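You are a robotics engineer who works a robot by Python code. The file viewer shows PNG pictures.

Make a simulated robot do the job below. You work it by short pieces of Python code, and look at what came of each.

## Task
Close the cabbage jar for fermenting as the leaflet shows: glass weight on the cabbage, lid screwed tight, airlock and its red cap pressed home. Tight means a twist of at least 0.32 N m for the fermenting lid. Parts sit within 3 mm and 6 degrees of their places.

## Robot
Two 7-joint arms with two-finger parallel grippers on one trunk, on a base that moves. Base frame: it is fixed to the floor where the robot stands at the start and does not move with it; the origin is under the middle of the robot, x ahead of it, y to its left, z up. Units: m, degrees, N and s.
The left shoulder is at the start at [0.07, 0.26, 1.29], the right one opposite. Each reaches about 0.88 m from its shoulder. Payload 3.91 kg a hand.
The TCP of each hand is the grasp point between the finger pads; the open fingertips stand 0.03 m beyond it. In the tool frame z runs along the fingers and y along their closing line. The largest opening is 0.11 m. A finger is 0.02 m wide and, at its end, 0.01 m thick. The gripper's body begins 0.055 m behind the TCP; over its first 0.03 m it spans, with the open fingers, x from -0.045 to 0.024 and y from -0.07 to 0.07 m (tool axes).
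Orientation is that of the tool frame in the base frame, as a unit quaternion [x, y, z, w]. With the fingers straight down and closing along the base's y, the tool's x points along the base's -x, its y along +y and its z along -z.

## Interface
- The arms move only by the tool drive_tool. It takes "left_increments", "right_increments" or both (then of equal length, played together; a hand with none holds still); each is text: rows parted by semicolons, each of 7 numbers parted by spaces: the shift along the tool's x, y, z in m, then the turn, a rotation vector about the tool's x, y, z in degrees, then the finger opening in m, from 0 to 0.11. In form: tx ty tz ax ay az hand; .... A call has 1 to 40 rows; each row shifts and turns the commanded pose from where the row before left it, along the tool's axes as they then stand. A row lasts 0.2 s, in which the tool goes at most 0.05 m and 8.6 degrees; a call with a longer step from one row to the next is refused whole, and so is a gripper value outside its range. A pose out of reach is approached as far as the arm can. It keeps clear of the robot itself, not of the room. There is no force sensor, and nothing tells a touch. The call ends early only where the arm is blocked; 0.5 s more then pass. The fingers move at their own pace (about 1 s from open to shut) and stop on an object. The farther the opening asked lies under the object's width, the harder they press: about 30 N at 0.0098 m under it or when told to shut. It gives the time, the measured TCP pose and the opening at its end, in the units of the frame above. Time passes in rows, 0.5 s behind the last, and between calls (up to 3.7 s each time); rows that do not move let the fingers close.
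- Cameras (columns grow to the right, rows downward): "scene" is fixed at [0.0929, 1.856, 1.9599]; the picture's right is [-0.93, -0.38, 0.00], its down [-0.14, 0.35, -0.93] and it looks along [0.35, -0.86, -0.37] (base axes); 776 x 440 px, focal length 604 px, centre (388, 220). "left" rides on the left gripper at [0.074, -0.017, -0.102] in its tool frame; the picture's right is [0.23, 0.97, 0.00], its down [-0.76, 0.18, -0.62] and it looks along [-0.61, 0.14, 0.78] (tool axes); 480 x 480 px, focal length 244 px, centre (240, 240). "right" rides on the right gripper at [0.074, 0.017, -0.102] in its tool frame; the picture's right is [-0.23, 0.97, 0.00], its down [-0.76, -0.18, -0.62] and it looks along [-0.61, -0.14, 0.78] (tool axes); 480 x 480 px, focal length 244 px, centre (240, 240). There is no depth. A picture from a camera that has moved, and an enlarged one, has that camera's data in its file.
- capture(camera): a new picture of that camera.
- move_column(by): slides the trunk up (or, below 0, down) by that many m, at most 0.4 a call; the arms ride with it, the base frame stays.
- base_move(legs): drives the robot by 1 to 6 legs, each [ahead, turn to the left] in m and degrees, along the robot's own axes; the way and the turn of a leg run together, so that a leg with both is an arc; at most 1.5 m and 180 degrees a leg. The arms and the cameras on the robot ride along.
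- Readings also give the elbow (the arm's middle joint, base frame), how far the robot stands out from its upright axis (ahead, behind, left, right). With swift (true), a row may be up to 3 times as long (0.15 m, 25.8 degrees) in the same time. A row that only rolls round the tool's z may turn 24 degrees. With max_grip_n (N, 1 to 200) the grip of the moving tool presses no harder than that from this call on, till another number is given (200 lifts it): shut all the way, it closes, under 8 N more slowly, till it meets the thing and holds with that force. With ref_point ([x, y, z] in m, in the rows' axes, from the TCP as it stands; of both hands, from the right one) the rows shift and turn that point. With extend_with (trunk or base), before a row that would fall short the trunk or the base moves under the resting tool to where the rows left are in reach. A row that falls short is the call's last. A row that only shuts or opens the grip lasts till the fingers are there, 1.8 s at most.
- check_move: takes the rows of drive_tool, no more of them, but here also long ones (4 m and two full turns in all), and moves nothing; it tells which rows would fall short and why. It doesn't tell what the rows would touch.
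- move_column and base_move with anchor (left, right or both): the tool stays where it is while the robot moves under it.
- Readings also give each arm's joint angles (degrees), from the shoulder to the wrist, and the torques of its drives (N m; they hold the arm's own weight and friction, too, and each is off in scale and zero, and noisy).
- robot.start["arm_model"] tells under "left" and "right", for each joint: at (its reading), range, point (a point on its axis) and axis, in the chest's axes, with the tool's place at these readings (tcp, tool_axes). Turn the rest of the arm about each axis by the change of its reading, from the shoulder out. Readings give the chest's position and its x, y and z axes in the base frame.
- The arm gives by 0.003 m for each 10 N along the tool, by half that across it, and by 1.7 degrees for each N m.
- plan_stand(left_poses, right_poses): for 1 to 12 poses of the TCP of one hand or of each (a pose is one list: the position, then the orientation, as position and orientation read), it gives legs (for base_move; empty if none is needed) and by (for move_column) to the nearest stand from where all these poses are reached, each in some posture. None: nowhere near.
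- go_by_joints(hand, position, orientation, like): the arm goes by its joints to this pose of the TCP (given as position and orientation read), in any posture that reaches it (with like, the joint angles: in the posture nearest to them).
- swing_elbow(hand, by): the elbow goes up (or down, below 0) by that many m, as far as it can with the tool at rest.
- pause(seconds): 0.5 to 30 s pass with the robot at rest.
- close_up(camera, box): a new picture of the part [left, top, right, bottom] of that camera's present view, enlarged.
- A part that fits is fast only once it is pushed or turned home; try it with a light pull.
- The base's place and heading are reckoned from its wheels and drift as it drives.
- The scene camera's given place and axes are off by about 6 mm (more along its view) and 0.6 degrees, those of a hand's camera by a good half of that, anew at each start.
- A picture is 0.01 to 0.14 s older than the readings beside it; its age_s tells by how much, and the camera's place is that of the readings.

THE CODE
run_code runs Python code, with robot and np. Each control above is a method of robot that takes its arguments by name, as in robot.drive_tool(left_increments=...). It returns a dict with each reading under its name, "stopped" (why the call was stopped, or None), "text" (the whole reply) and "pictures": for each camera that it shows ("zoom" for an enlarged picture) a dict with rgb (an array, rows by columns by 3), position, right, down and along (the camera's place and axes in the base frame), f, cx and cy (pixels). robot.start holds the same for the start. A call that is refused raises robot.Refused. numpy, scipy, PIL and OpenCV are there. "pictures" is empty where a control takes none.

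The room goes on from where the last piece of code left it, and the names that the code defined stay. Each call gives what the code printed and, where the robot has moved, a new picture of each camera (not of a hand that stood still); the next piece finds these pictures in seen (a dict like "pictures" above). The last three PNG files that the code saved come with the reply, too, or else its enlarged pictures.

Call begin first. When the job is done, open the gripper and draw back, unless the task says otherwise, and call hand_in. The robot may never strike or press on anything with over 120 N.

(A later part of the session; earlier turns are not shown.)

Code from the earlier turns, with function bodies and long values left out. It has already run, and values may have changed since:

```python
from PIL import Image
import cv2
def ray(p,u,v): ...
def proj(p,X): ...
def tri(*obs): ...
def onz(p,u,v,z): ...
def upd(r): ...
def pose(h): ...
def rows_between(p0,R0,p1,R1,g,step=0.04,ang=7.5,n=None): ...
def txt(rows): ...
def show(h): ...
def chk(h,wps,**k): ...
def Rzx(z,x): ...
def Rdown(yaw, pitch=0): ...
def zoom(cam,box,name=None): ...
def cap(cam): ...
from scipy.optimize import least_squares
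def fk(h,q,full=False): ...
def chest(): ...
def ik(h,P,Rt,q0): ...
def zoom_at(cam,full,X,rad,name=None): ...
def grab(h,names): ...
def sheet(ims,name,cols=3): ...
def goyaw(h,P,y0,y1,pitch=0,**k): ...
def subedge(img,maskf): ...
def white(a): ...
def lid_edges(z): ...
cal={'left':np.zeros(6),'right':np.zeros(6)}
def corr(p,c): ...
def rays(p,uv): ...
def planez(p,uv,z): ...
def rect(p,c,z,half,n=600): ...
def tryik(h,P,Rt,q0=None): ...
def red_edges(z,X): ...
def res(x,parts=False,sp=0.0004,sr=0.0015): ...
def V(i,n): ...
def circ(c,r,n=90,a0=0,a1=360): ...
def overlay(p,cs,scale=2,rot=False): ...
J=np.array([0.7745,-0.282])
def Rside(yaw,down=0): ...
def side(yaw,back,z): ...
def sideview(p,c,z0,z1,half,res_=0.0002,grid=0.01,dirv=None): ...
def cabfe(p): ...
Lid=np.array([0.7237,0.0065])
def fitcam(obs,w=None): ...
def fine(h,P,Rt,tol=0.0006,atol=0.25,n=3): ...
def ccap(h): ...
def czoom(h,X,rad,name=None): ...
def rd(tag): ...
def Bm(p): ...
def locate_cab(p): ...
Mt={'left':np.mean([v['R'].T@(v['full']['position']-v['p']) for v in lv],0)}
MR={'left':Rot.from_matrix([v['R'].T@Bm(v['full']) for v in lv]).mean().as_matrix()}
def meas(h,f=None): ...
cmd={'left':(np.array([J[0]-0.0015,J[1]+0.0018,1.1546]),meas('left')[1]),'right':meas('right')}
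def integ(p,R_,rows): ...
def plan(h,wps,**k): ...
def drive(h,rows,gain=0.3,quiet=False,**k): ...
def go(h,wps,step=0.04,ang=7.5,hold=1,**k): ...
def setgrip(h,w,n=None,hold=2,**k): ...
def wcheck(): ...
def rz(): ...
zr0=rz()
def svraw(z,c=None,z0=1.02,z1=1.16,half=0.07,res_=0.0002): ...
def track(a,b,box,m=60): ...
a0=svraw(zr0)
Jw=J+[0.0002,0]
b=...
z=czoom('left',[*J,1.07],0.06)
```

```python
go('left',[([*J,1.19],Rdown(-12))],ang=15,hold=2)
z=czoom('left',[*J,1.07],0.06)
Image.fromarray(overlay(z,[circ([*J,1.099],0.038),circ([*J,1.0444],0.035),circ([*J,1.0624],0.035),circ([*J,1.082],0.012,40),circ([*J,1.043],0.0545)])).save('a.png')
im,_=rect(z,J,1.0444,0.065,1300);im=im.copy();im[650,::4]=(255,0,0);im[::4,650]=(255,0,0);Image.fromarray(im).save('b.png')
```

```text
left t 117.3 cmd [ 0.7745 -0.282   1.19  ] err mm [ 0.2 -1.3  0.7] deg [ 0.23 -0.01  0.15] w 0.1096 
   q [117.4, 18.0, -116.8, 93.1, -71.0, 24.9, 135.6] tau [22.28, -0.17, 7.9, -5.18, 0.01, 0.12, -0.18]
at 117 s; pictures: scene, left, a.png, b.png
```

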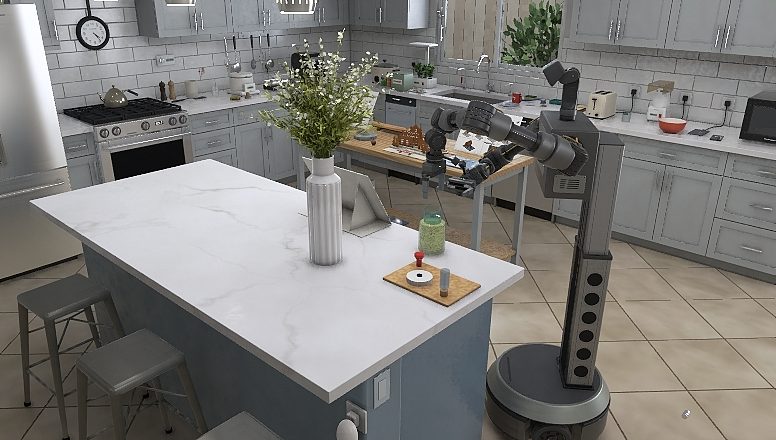

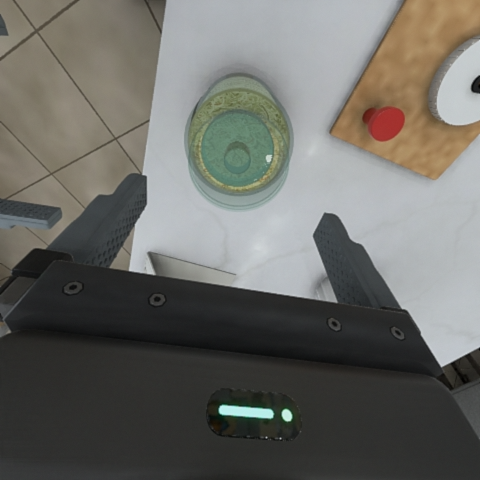

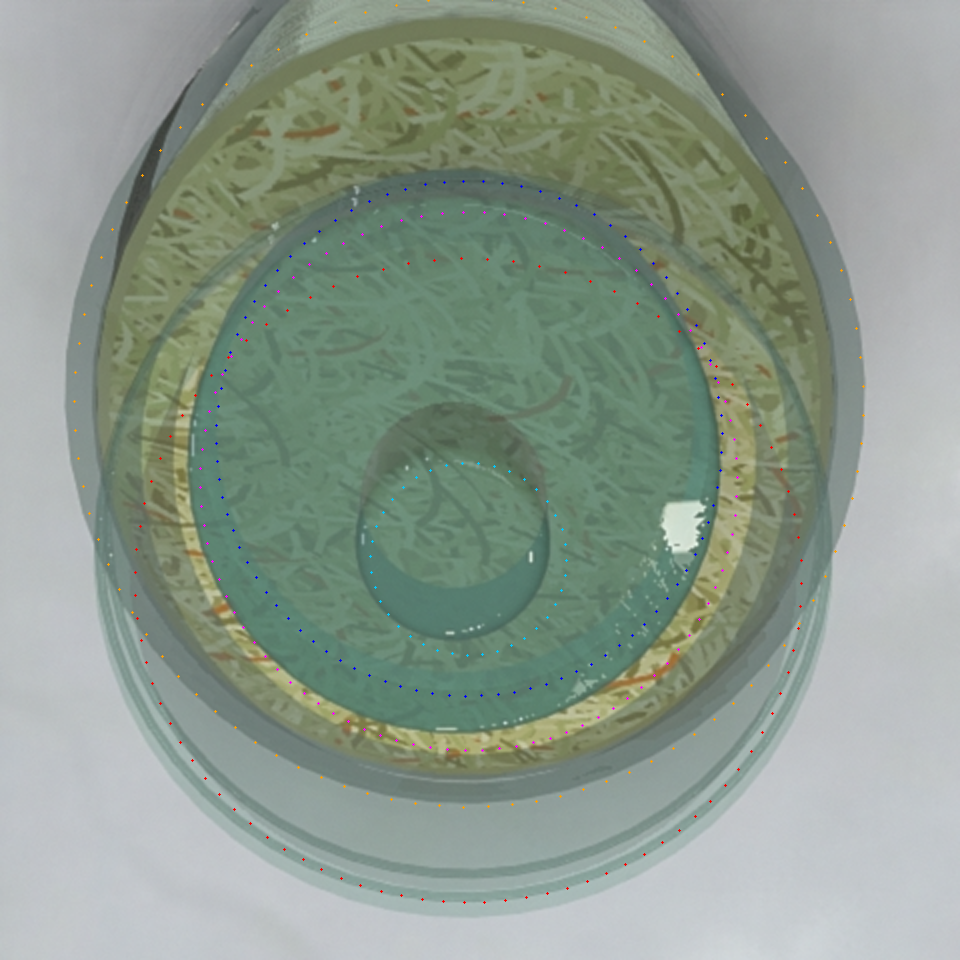

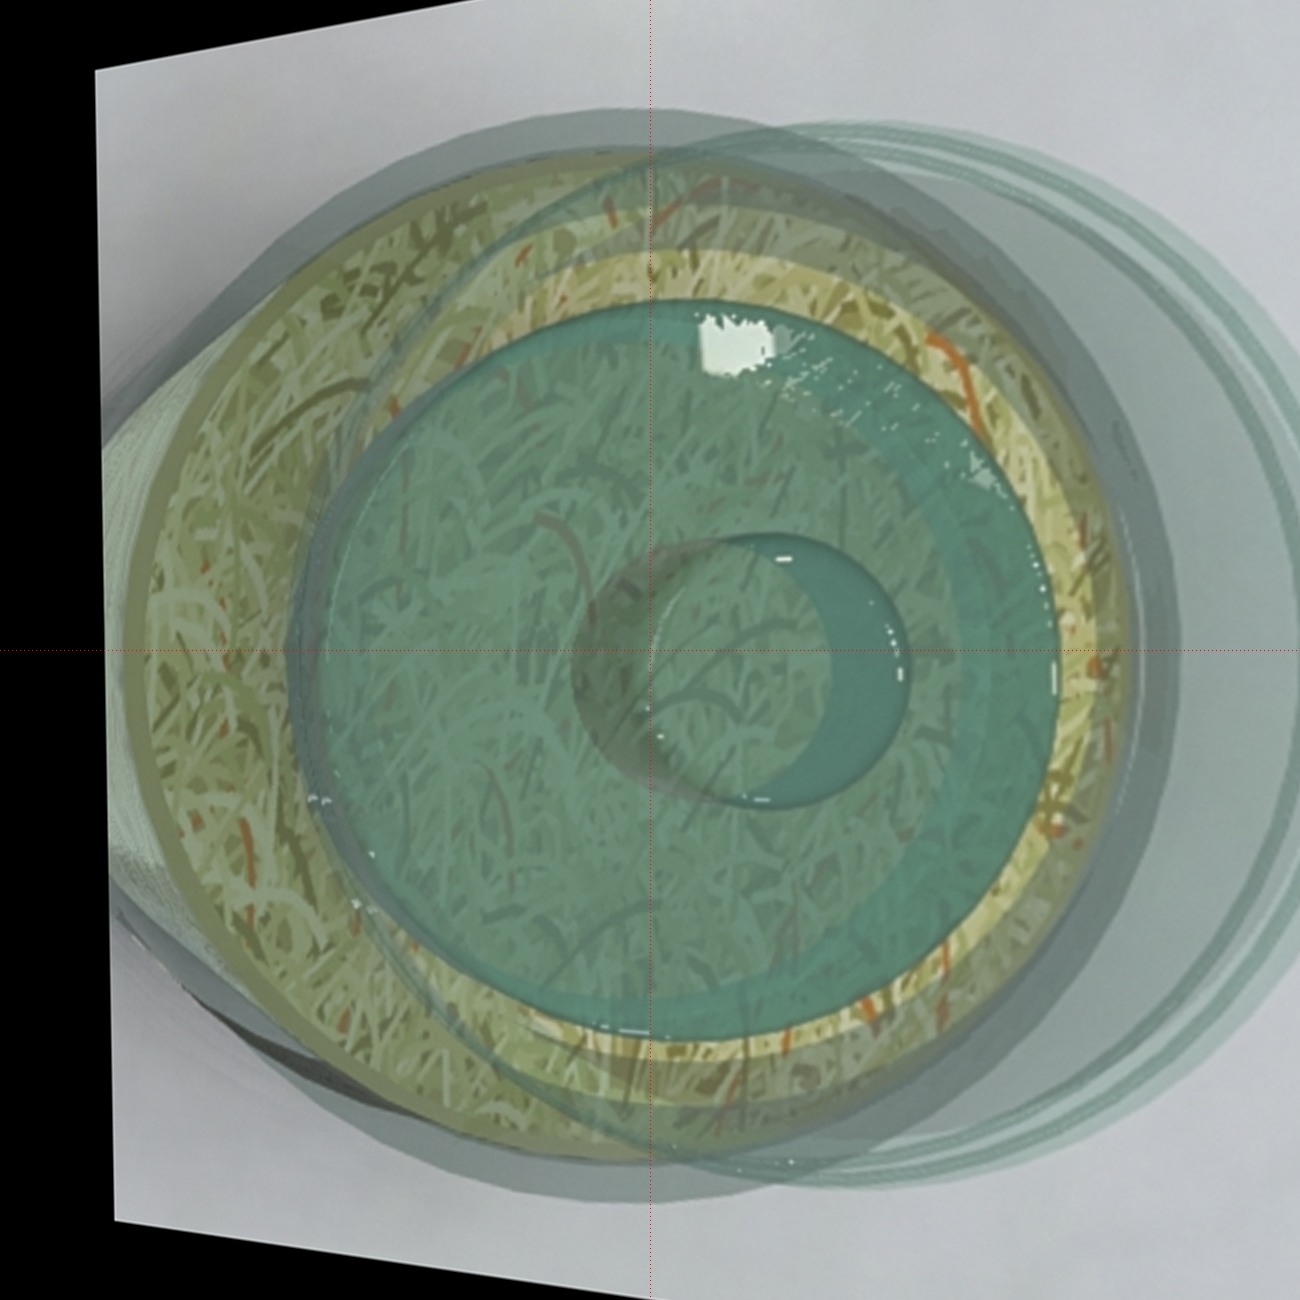

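```python
setgrip('left',0.033)
go('left',[([*J,1.14],None)],step=0.01)
go('left',[([*J,1.115],None)],step=0.005)
go('left',[([*J,1.097],None)],step=0.004,hold=2)
z=czoom('left',[*J,1.07],0.06)
im,_=rect(z,J,1.067,0.065,1300);im=im.copy();im[650,::4]=(255,0,0);im[::4,650]=(255,0,0);Image.fromarray(im).save('b.png')
```

```text
left t 120.5 cmd [ 0.7745 -0.2824  1.1902] err mm [-0.1 -0.8  0.1] deg [0.09 0.11 0.11] w 0.0326 
   q [117.3, 18.1, -116.7, 93.1, -71.2, 24.9, 135.4] tau [23.12, -0.16, 8.01, -4.99, -0.03, 0.03, -0.11]
left t 122.3 cmd [ 0.7745 -0.282   1.14  ] err mm [-0.9  0.2 -0.5] deg [0.12 0.14 0.19] w 0.0326 
   q [111.7, 18.6, -117.3, 94.0, -68.8, 19.1, 136.5] tau [23.21, -0.43, 8.46, -4.61, -0.08, 0.13, -0.15]
left t 123.9 cmd [ 0.7745 -0.282   1.115 ] err mm [-0.3 -0.3  0.2] deg [0.05 0.06 0.08] w 0.0326 
   q [109.4, 18.2, -119.0, 93.7, -66.3, 16.9, 136.8] tau [23.51, -0.16, 8.08, -4.19, -0.01, 0.07, -0.1]
left t 125.3 cmd [ 0.7745 -0.282   1.097 ] err mm [ 1.2  0.9 -0.7] deg [-0.02  0.08 -0.01] w 0.0326 
   q [107.5, 18.1, -119.4, 93.2, -65.5, 15.2, 136.6] tau [24.22, 0.28, 7.91, -3.67, -0.06, 0.0, -0.09]
at 125 s; pictures: scene, left, b.png
```

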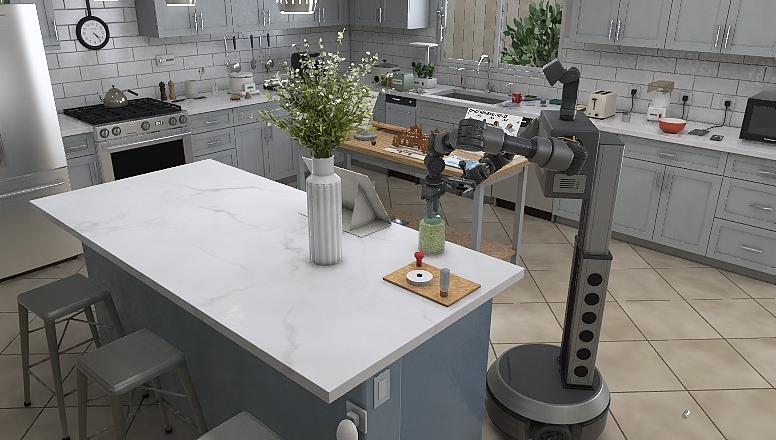

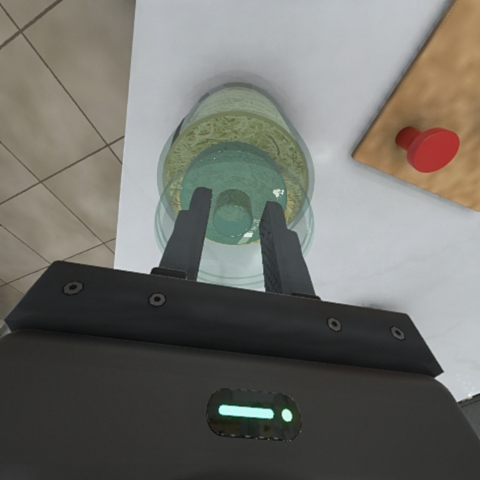

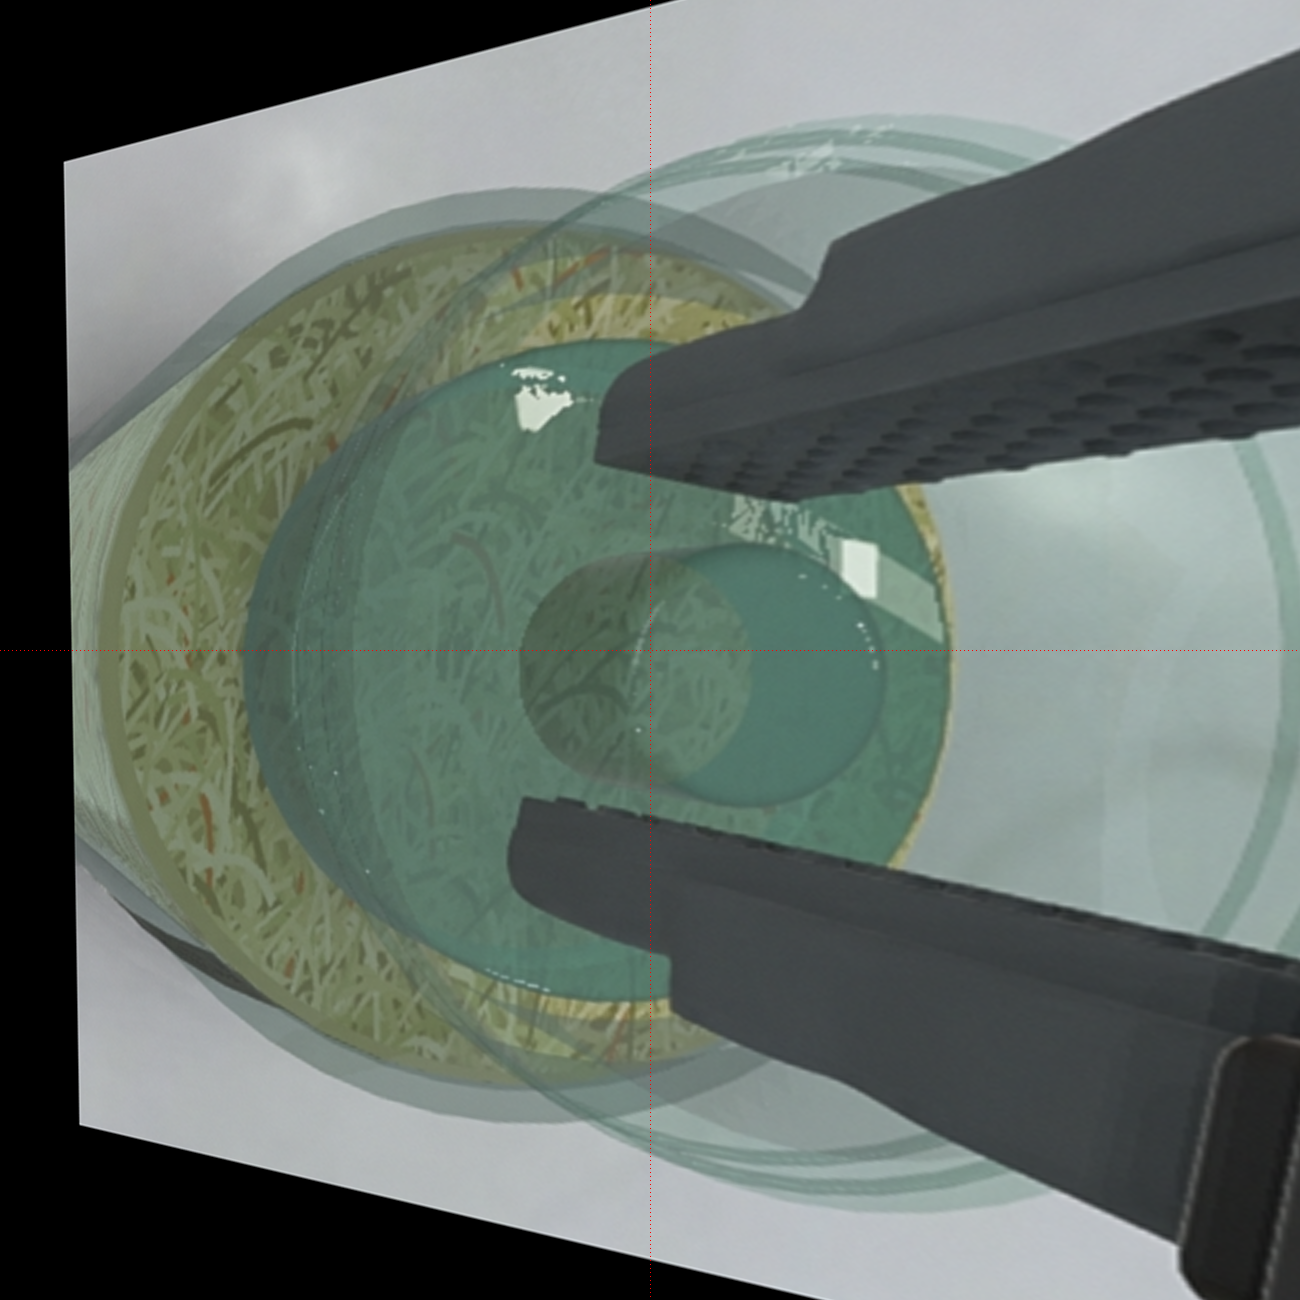

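```python
Jw=cmd['left'][0][:2]+[-0.0001,-0.0006]
go('left',[([*Jw,1.097],None)],gain=0)
setgrip('left',0.0,10)
setgrip('left',0.032)
go('left',[([*Jw,1.125],None)],step=0.005)
go('left',[([*J,1.19],None)],step=0.015)
setgrip('left',0.11)
z=czoom('left',[*J,1.07],0.06)
im,_=rect(z,J,1.0444,0.065,1300);im=im.copy();im[650,::4]=(255,0,0);im[::4,650]=(255,0,0);Image.fromarray(im).save('b.png')
Image.fromarray(sideview(rz(),J,1.02,1.14,0.07,0.00015)[0]).save('a.png')
```

```text
left t 125.8 cmd [ 0.7748 -0.2823  1.097 ] err mm [-0.3  0.2 -0.4] deg [ 0.03 -0.01  0.04] w 0.0326 
   q [107.4, 18.1, -119.3, 93.4, -65.5, 15.1, 136.8] tau [23.16, -0.36, 7.83, -4.1, -0.15, -0.02, -0.13]
left t 127.4 cmd [ 0.7748 -0.2823  1.097 ] err mm [-0.5 -0.1  0.1] deg [-0.   -0.   -0.33] w 0.0235 
   q [107.5, 18.1, -119.3, 93.3, -65.5, 15.2, 136.3] tau [23.55, 0.44, 7.34, -4.0, -0.19, 0.1, -0.16]
left t 128.4 cmd [ 0.7748 -0.2823  1.097 ] err mm [-0.4 -0.  -0.1] deg [-0.01  0.01 -0.32] w 0.0324 
   q [107.4, 18.0, -119.3, 93.3, -65.6, 15.2, 136.3] tau [23.49, -0.14, 7.74, -4.33, -0.03, 0.0, -0.16]
left t 130.0 cmd [ 0.7748 -0.2823  1.125 ] err mm [0.1 0.2 0.6] deg [ 0.08 -0.03 -0.3 ] w 0.0324 
   q [110.2, 18.4, -117.9, 93.7, -67.7, 17.7, 136.1] tau [22.98, -0.38, 7.42, -4.82, -0.09, 0.1, -0.11]
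left t 131.4 cmd [ 0.7745 -0.282   1.19  ] err mm [-0.   0.8  1.5] deg [-0.    0.06 -0.3 ] w 0.0324 
   q [117.1, 18.4, -116.2, 93.2, -71.8, 24.7, 134.9] tau [22.93, -0.48, 7.5, -5.29, -0.03, 0.04, -0.09]
left t 133.0 cmd [ 0.7745 -0.2818  1.1904] err mm [-0.2  0.4  1.2] deg [ 0.06  0.12 -0.21] w 0.1099 
   q [117.1, 18.4, -116.1, 93.1, -71.8, 24.7, 134.8] tau [23.05, 0.13, 7.96, -4.83, -0.01, 0.1, -0.14]
at 133 s; pictures: scene, left, b.png, a.png
```

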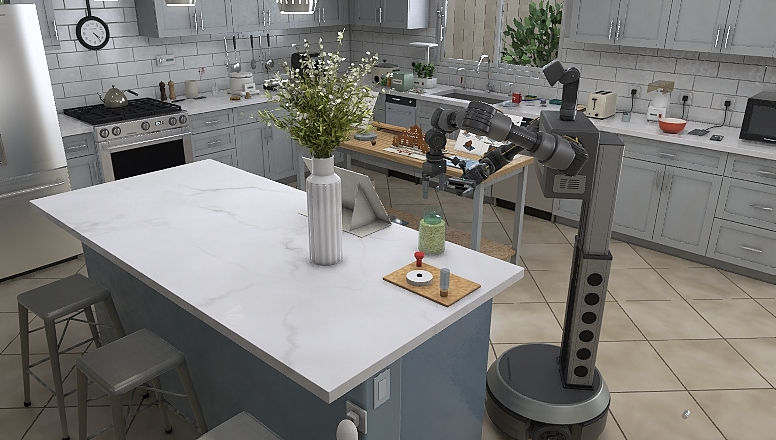

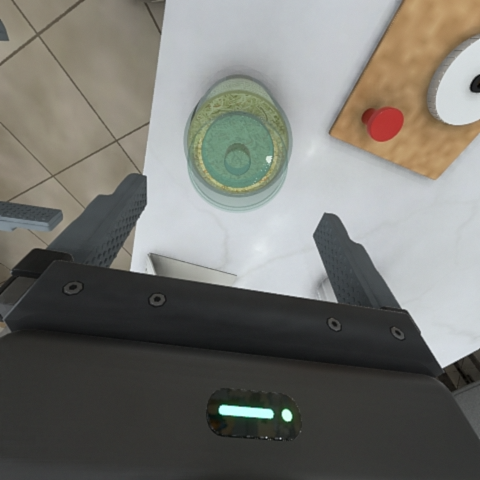

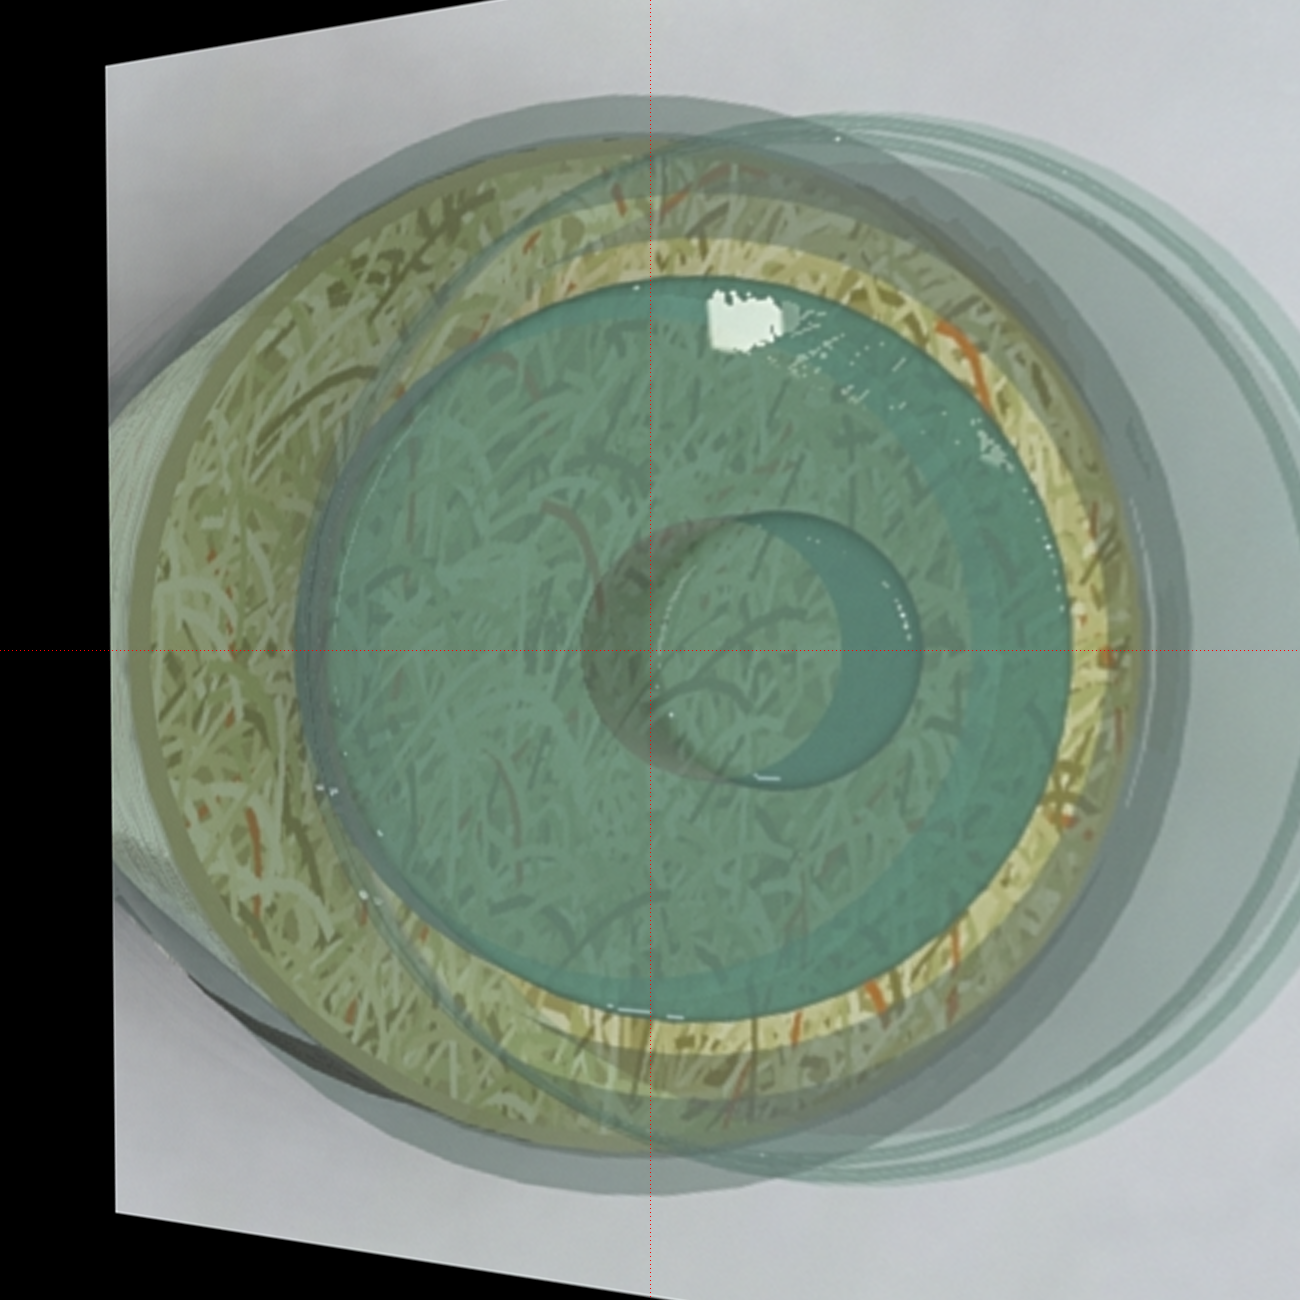

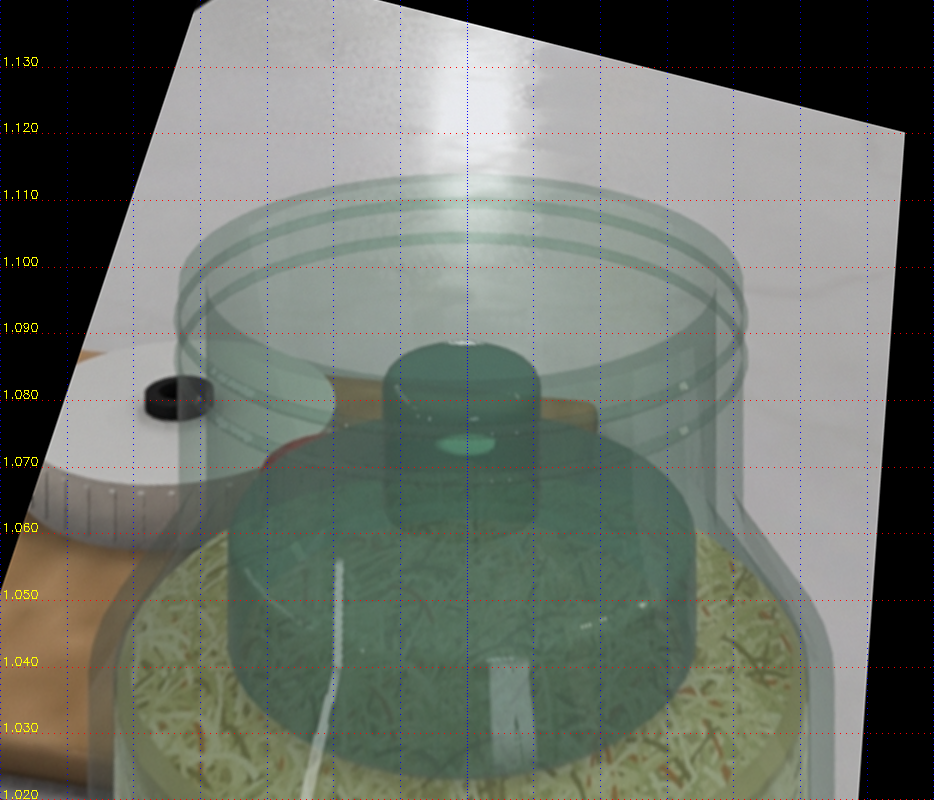

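```python
go('left',[([*J,1.22],None)])
go('right',[(side(80,0.12,1.0705),Rside(80))],step=0.015)
go('right',[(side(80,0.08,1.0705),Rside(80))],step=0.01)
go('right',[(side(80,0.05,1.0705),Rside(80))],step=0.008)
go('right',[(side(80,0.018,1.0705),Rside(80))],step=0.006,hold=2)
z=czoom('left',[*J,1.07],0.085)
im,_=rect(z,J,1.08,0.08,1000);im=im.copy();im[500,::4]=(255,0,0);im[::4,500]=(255,0,0);Image.fromarray(im).save('a.png')
zoom('scene',[402,185,462,245],'b.png')
```

```text
left t 133.8 cmd [ 0.7745 -0.282   1.22  ] err mm [ 0.3 -0.5  1.1] deg [-0.06  0.12 -0.19] w 0.1099 
   q [121.9, 17.1, -119.1, 92.7, -70.1, 29.5, 134.9] tau [21.89, -0.08, 7.29, -5.34, -0.06, 0.0, -0.12]
right t 135.5 cmd [ 0.7537 -0.4002  1.0705] err mm [ 1.2 -1.1  1.5] deg [-0.31 -0.02  0.15] w 0.1098 
   q [41.2, 26.0, -77.2, 104.5, 6.1, -6.5, -134.7] tau [16.23, -0.66, 6.89, 6.16, 1.39, 0.89, -0.09]
right t 137.1 cmd [ 0.7606 -0.3608  1.0705] err mm [-0.2 -1.3  1.2] deg [0.19 0.09 0.18] w 0.1098 
   q [42.5, 20.1, -77.0, 98.3, 5.6, -6.0, -134.5] tau [17.3, -1.76, 7.12, 6.21, 1.38, 0.91, 0.02]
right t 138.3 cmd [ 0.7658 -0.3312  1.0705] err mm [0.5 0.4 2.6] deg [0.17 0.13 0.31] w 0.1098 
   q [43.8, 15.5, -76.9, 93.3, 5.1, -5.8, -134.3] tau [17.96, -2.91, 6.93, 5.84, 1.35, 0.84, 0.02]
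right t 140.0 cmd [ 0.7714 -0.2997  1.0705] err mm [ 0.6 -1.4  0.5] deg [ 0.14  0.15 -0.35] w 0.1098 
   q [44.7, 10.9, -76.9, 87.5, 5.2, -5.1, -134.4] tau [18.48, -4.37, 6.87, 5.97, 1.47, 0.94, -0.05]
at 140 s; pictures: scene, right, left, a.png, b.png
```

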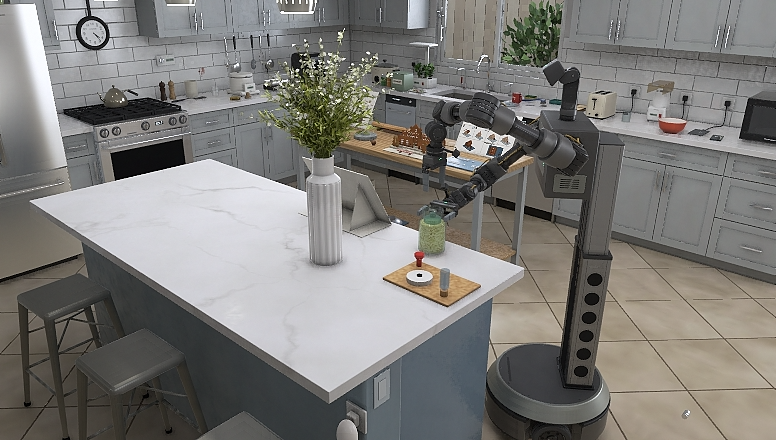

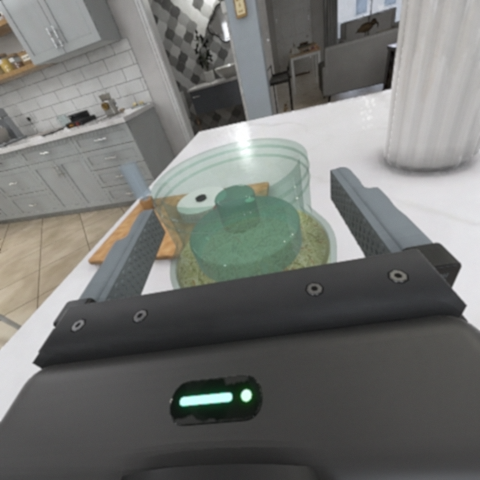

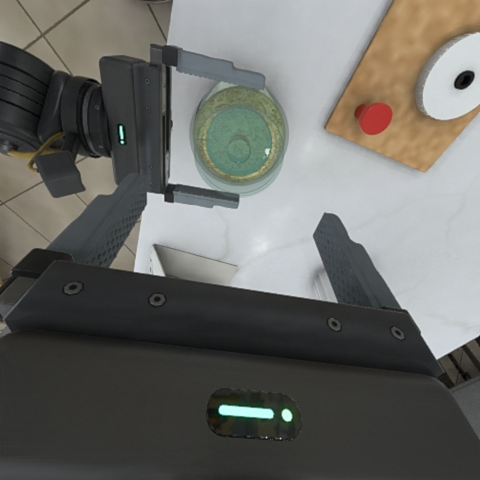

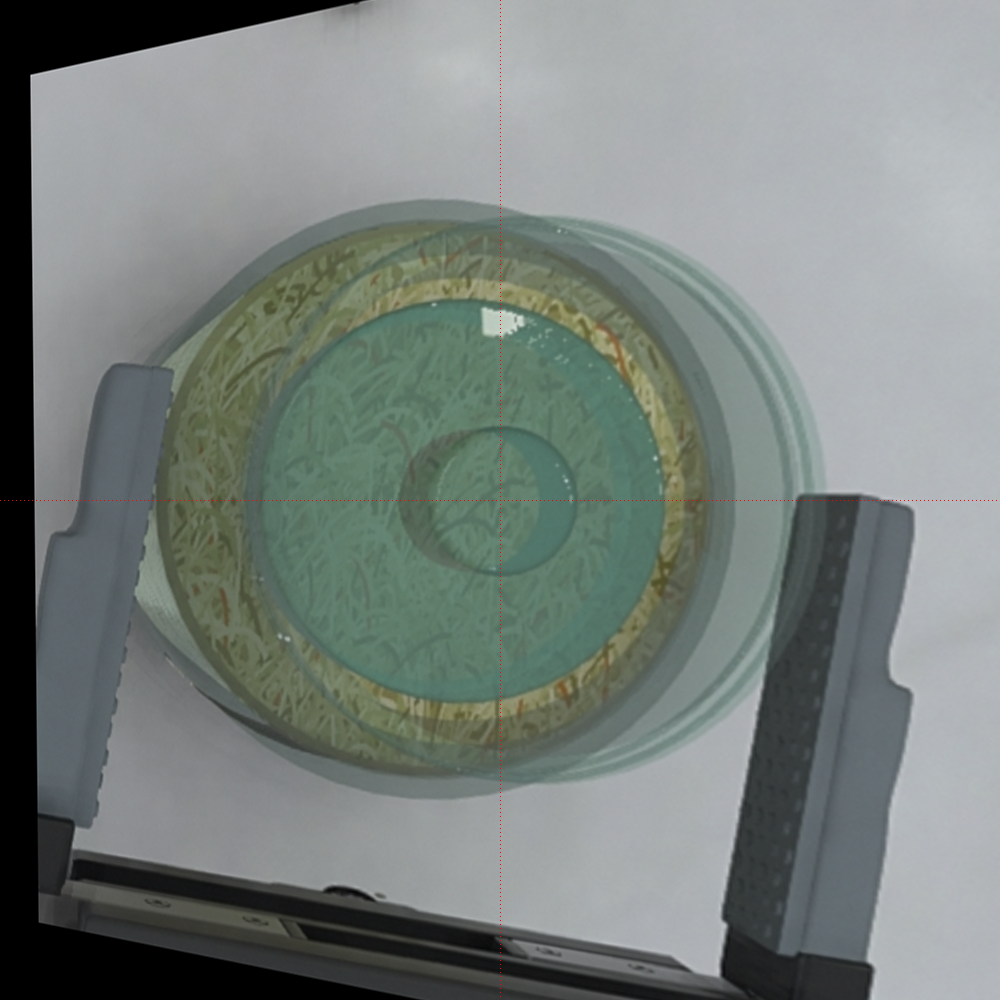

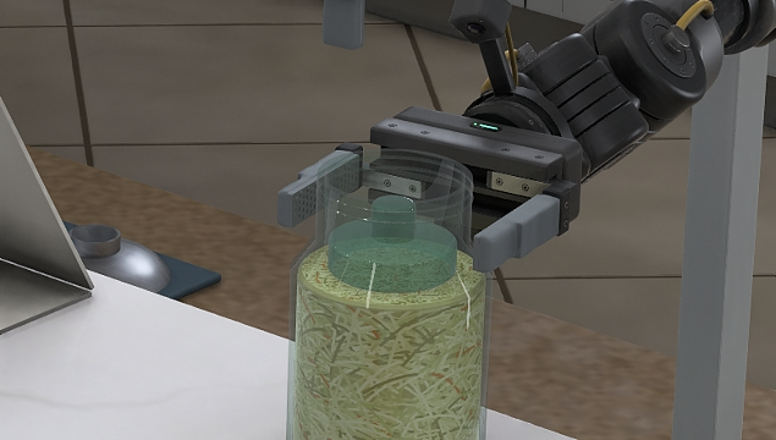

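```python
zb4=z
go('right',[(cmd['right'][0]+[0,0,-0.0005],None)],gain=0)
setgrip('right',0.09,8)
setgrip('right',0.0,30)
z=czoom('left',[*J,1.07],0.085)
a,_=rect(zb4,J,1.0444,0.07,700);b,_=rect(z,J,1.0444,0.07,700)
print('jar shift mm',track(a,b,(130,200,230,450),30),'weight',track(a,b,(350,260,500,440),30))
sheet([a,b],'a.png',2)
zoom('scene',[402,185,462,245],'b.png')
```

```text
right t 140.5 cmd [ 0.7716 -0.3001  1.0701] err mm [ 0.4 -0.5  0.8] deg [ 0.12  0.08 -0.17] w 0.1098 
   q [44.7, 10.9, -76.9, 87.5, 5.3, -5.1, -134.4] tau [18.16, -4.33, 6.69, 6.22, 1.42, 0.9, -0.03]
right t 143.1 cmd [ 0.7716 -0.3001  1.0701] err mm [-0.  -0.4 -1.1] deg [ 0.22 -0.06 -0.2 ] w 0.0919 
   q [44.6, 10.8, -77.0, 87.3, 5.4, -4.8, -134.6] tau [18.65, -4.31, 7.01, 6.11, 1.39, 0.94, -0.01]
right t 144.1 cmd [ 0.7716 -0.3001  1.0701] err mm [-0.3  0.7  2.2] deg [ 0.31 -0.11  0.04] w 0.0827 
   q [44.9, 10.8, -76.9, 87.5, 5.2, -4.8, -134.5] tau [16.16, -2.79, 4.78, 4.44, 0.47, 0.09, -0.24]
jar shift mm (array([0, 3]), 0.76) weight (array([-1,  1]), 0.9)
at 144 s; pictures: scene, right, a.png, b.png
```

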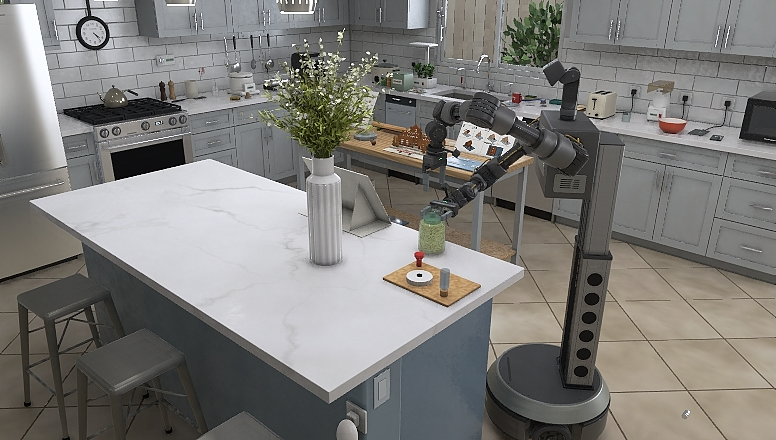

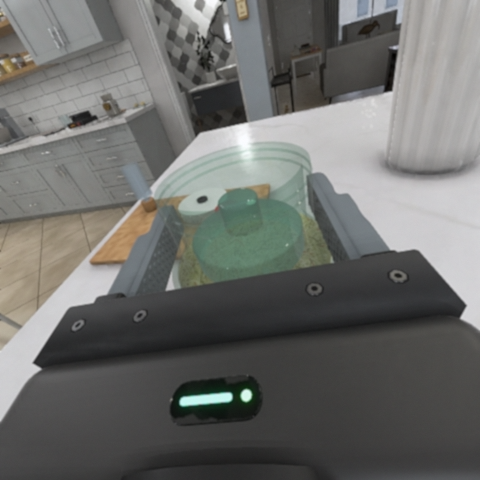

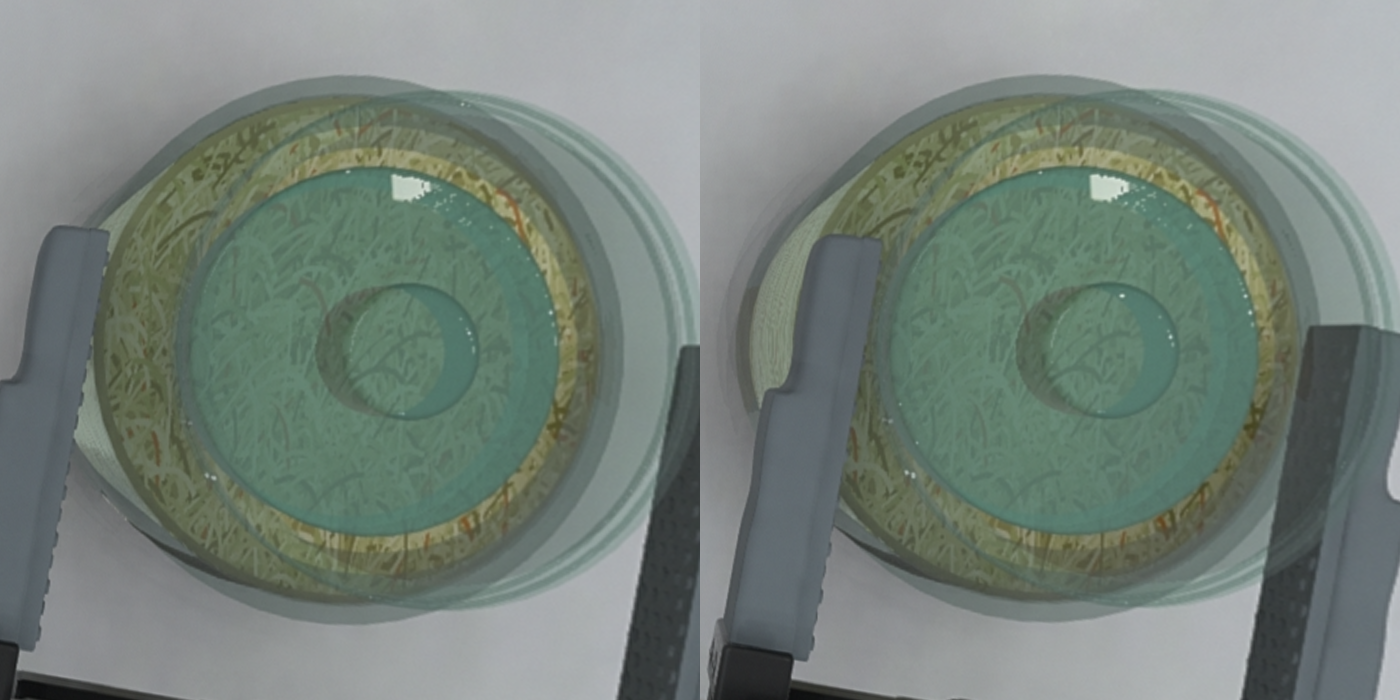

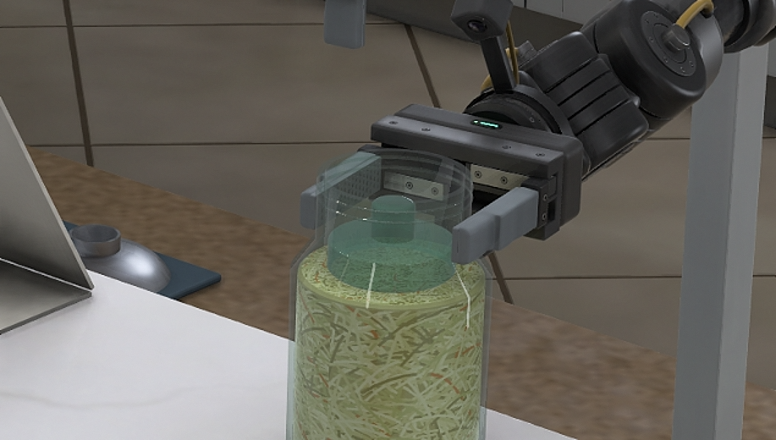

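```python
zR0=corr(zoom('right',[130,90,370,330]),cal['right']);Image.fromarray(zR0['rgb']).resize((960,960),Image.BICUBIC).save('b.png')
zS0=zoom('scene',[402,195,462,262])
YL=-12
go('left',[([0.75,-0.14,1.2],Rdown(YL)),([*Lid,1.1],Rdown(YL))],step=0.03)
go('left',[([*Lid,1.02],Rdown(YL))],step=0.015)
go('left',[([*Lid,0.99],Rdown(YL))],step=0.008,hold=2)
def toolcam(h,p):
    # picture with its camera placed in the tool frame (free of reading noise)
    q=dict(p);q['position']=Mt[h].copy();q['right'],q['down'],q['along']=MR[h].T;return corr(q,cal[h])
def lidfit(z,z0=None):
    a=z['rgb'].astype(float);g=cv2.GaussianBlur(a,(0,0),1)[...,2];m=(g>0.85*np.percentile(g,85)).astype(np.uint8)
    m=cv2.morphologyEx(m,cv2.MORPH_OPEN,np.ones((5,5),np.uint8));cs,_=cv2.findContours(m,cv2.RETR_LIST,cv2.CHAIN_APPROX_NONE)
    return np.concatenate([c[:,0,:] for c in cs if len(c)>100]).astype(float)[::3]+.5
def fitcirc(z,pts,c0,r,fixz=False,tol=0.003):
    c=np.array(c0,float)
    for t in (tol,tol/2,0.0007):
        W=planez(z,pts,c[2]);ok=abs(np.hypot(*(W[:,:2]-c[:2]).T)-r)<t
        def f(x):
            W=planez(z,pts[ok],c0[2] if fixz else x[2]);return np.r_[(np.hypot(*(W[:,:2]-x[:2]).T)-r)/0.0002,(x[2]-c0[2])/0.003]
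        s=least_squares(f,c,loss='cauchy',x_scale=0.001);c=s.x
    return c,int(ok.sum()),round(float(np.median(abs(s.fun))*0.2),3)
z=czoom('left',[*Lid,0.949],0.065);e=lidfit(z);print('lid world',fitcirc(z,e,[*Lid,0.9493],0.0468),'tool',fitcirc(toolcam('left',z),e,[0,0,0.0407],0.0468))
Image.fromarray(overlay(z,[circ([*Lid,0.9493],0.0468),circ([*Lid,0.954],0.010,40)])).save('a.png')
```

```text
left t 146.9 cmd [0.7237 0.0065 1.1   ] err mm [-1.4  0.1  0.4] deg [-0.03  0.13  0.14] w 0.1099 
   q [109.7, 42.6, -129.1, 74.4, -69.1, 20.6, 93.0] tau [23.23, -3.66, 7.15, -4.1, -0.03, -0.07, -0.05]
left t 148.5 cmd [0.7237 0.0065 1.02  ] err mm [ 0.4 -0.4 -0.4] deg [0.   0.12 0.12] w 0.1099 
   q [97.7, 42.6, -123.9, 70.0, -64.7, 14.9, 91.6] tau [23.39, -1.16, 7.58, -3.79, 0.0, -0.06, -0.1]
left t 149.8 cmd [0.7237 0.0065 0.99  ] err mm [ 0.   1.3 -0.6] deg [0.02 0.12 0.19] w 0.1099 
   q [93.7, 41.8, -123.6, 67.4, -61.8, 14.1, 90.8] tau [23.47, 0.08, 6.88, -3.76, -0.01, -0.08, -0.12]
lid world (array([0.7235, 0.0058, 0.9505]), 286, 0.089) tool (array([-0.    , -0.0018,  0.0394]), 286, 0.1)
at 150 s; pictures: scene, left, b.png, a.png
```

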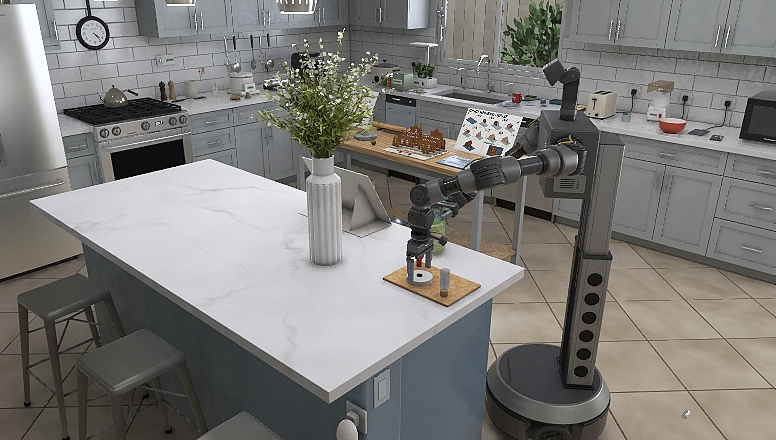

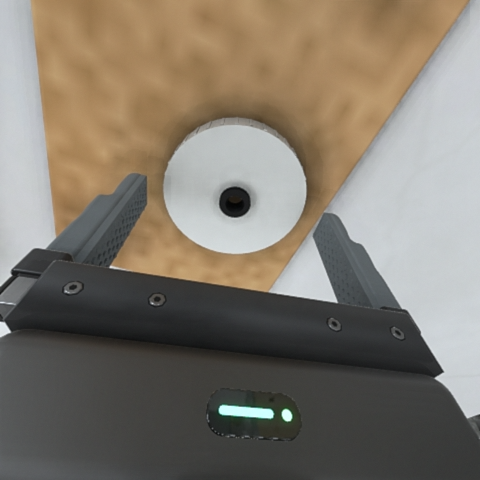

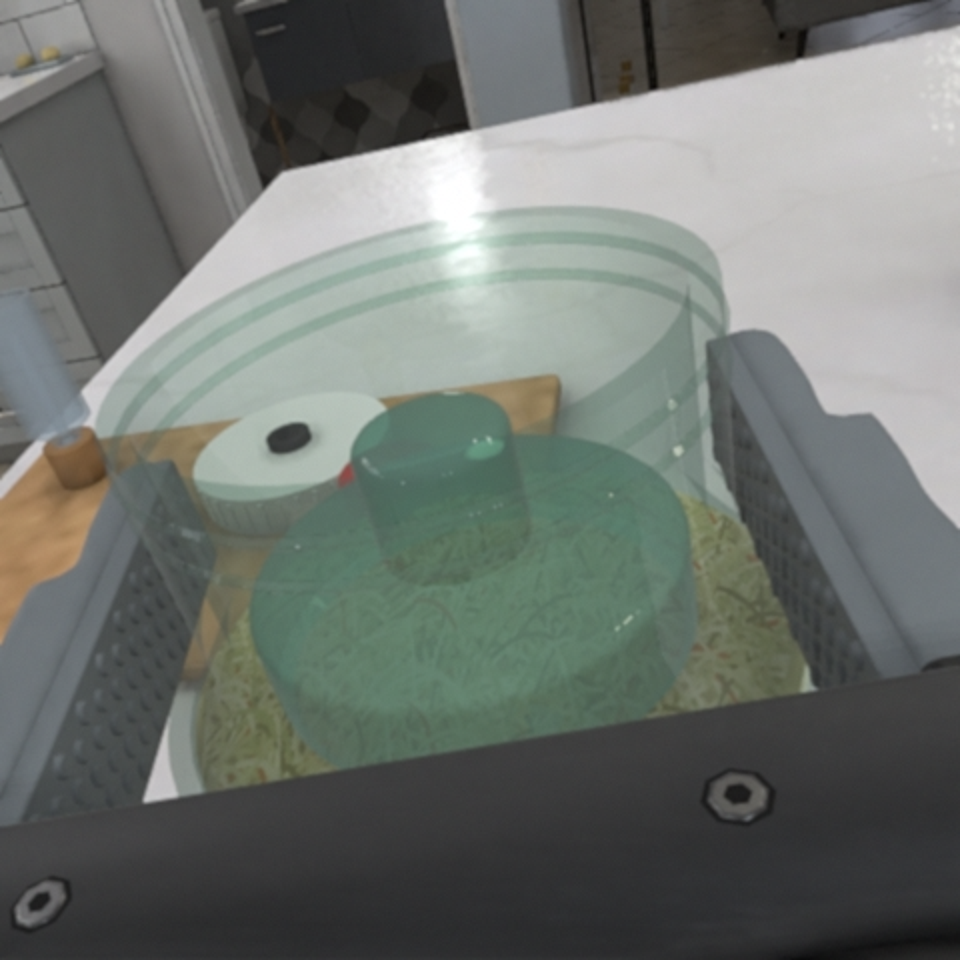

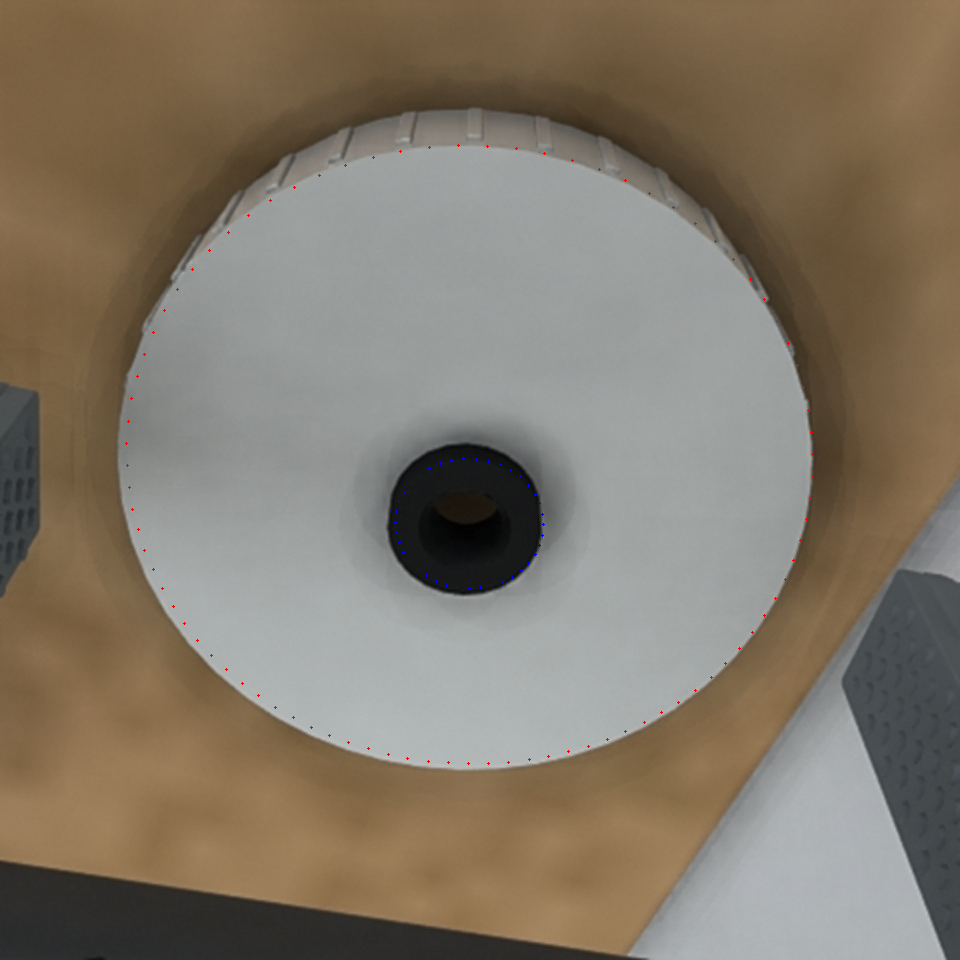

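```python
def rel(h,d,**k):
    p,R_=cmd[h];return go(h,[(p+R_@np.array(d,float),None)],**k)
def lid_tool(z0,name=None):
    z=toolcam('left',zoom('left',[125,95,345,315]));e=lidfit(z);c=fitcirc(z,e,[0,0,z0],0.0468)
    if name: Image.fromarray(overlay(z,[circ(c[0],0.0468)])).save(name)
    print('lid in tool mm',(c[0]*1000).round(2),c[1:]);return c[0]
rel('left',[0,-0.0016,0.015],step=0.004,gain=0);c=lid_tool(0.0244)
rel('left',[c[0],c[1],c[2]-0.016],step=0.003,gain=0,hold=2);c=lid_tool(0.016,'a.png')
zoom('scene',[385,240,465,300],'b.png')
```

```text
left t 150.9 cmd [0.7234 0.0053 0.9748] err mm [-0.6  0.7 -0.7] deg [0.   0.07 0.15] w 0.1099 
   q [91.8, 41.3, -123.3, 66.6, -60.6, 13.5, 90.9] tau [23.29, -0.62, 6.64, -4.36, 0.06, -0.08, -0.09]
lid in tool mm [ 0.42  0.7  24.37] (277, 0.113)
left t 152.0 cmd [0.7231 0.0061 0.9664] err mm [ 1.3 -1.3 -0.3] deg [0.02 0.05 0.12] w 0.1099 
   q [90.7, 41.0, -123.2, 65.9, -59.9, 13.3, 90.8] tau [22.78, 0.13, 6.78, -3.69, -0.04, 0.0, -0.13]
lid in tool mm [ 0.76  1.12 16.37] (293, 0.12)
at 152 s; pictures: scene, left, a.png, b.png
```

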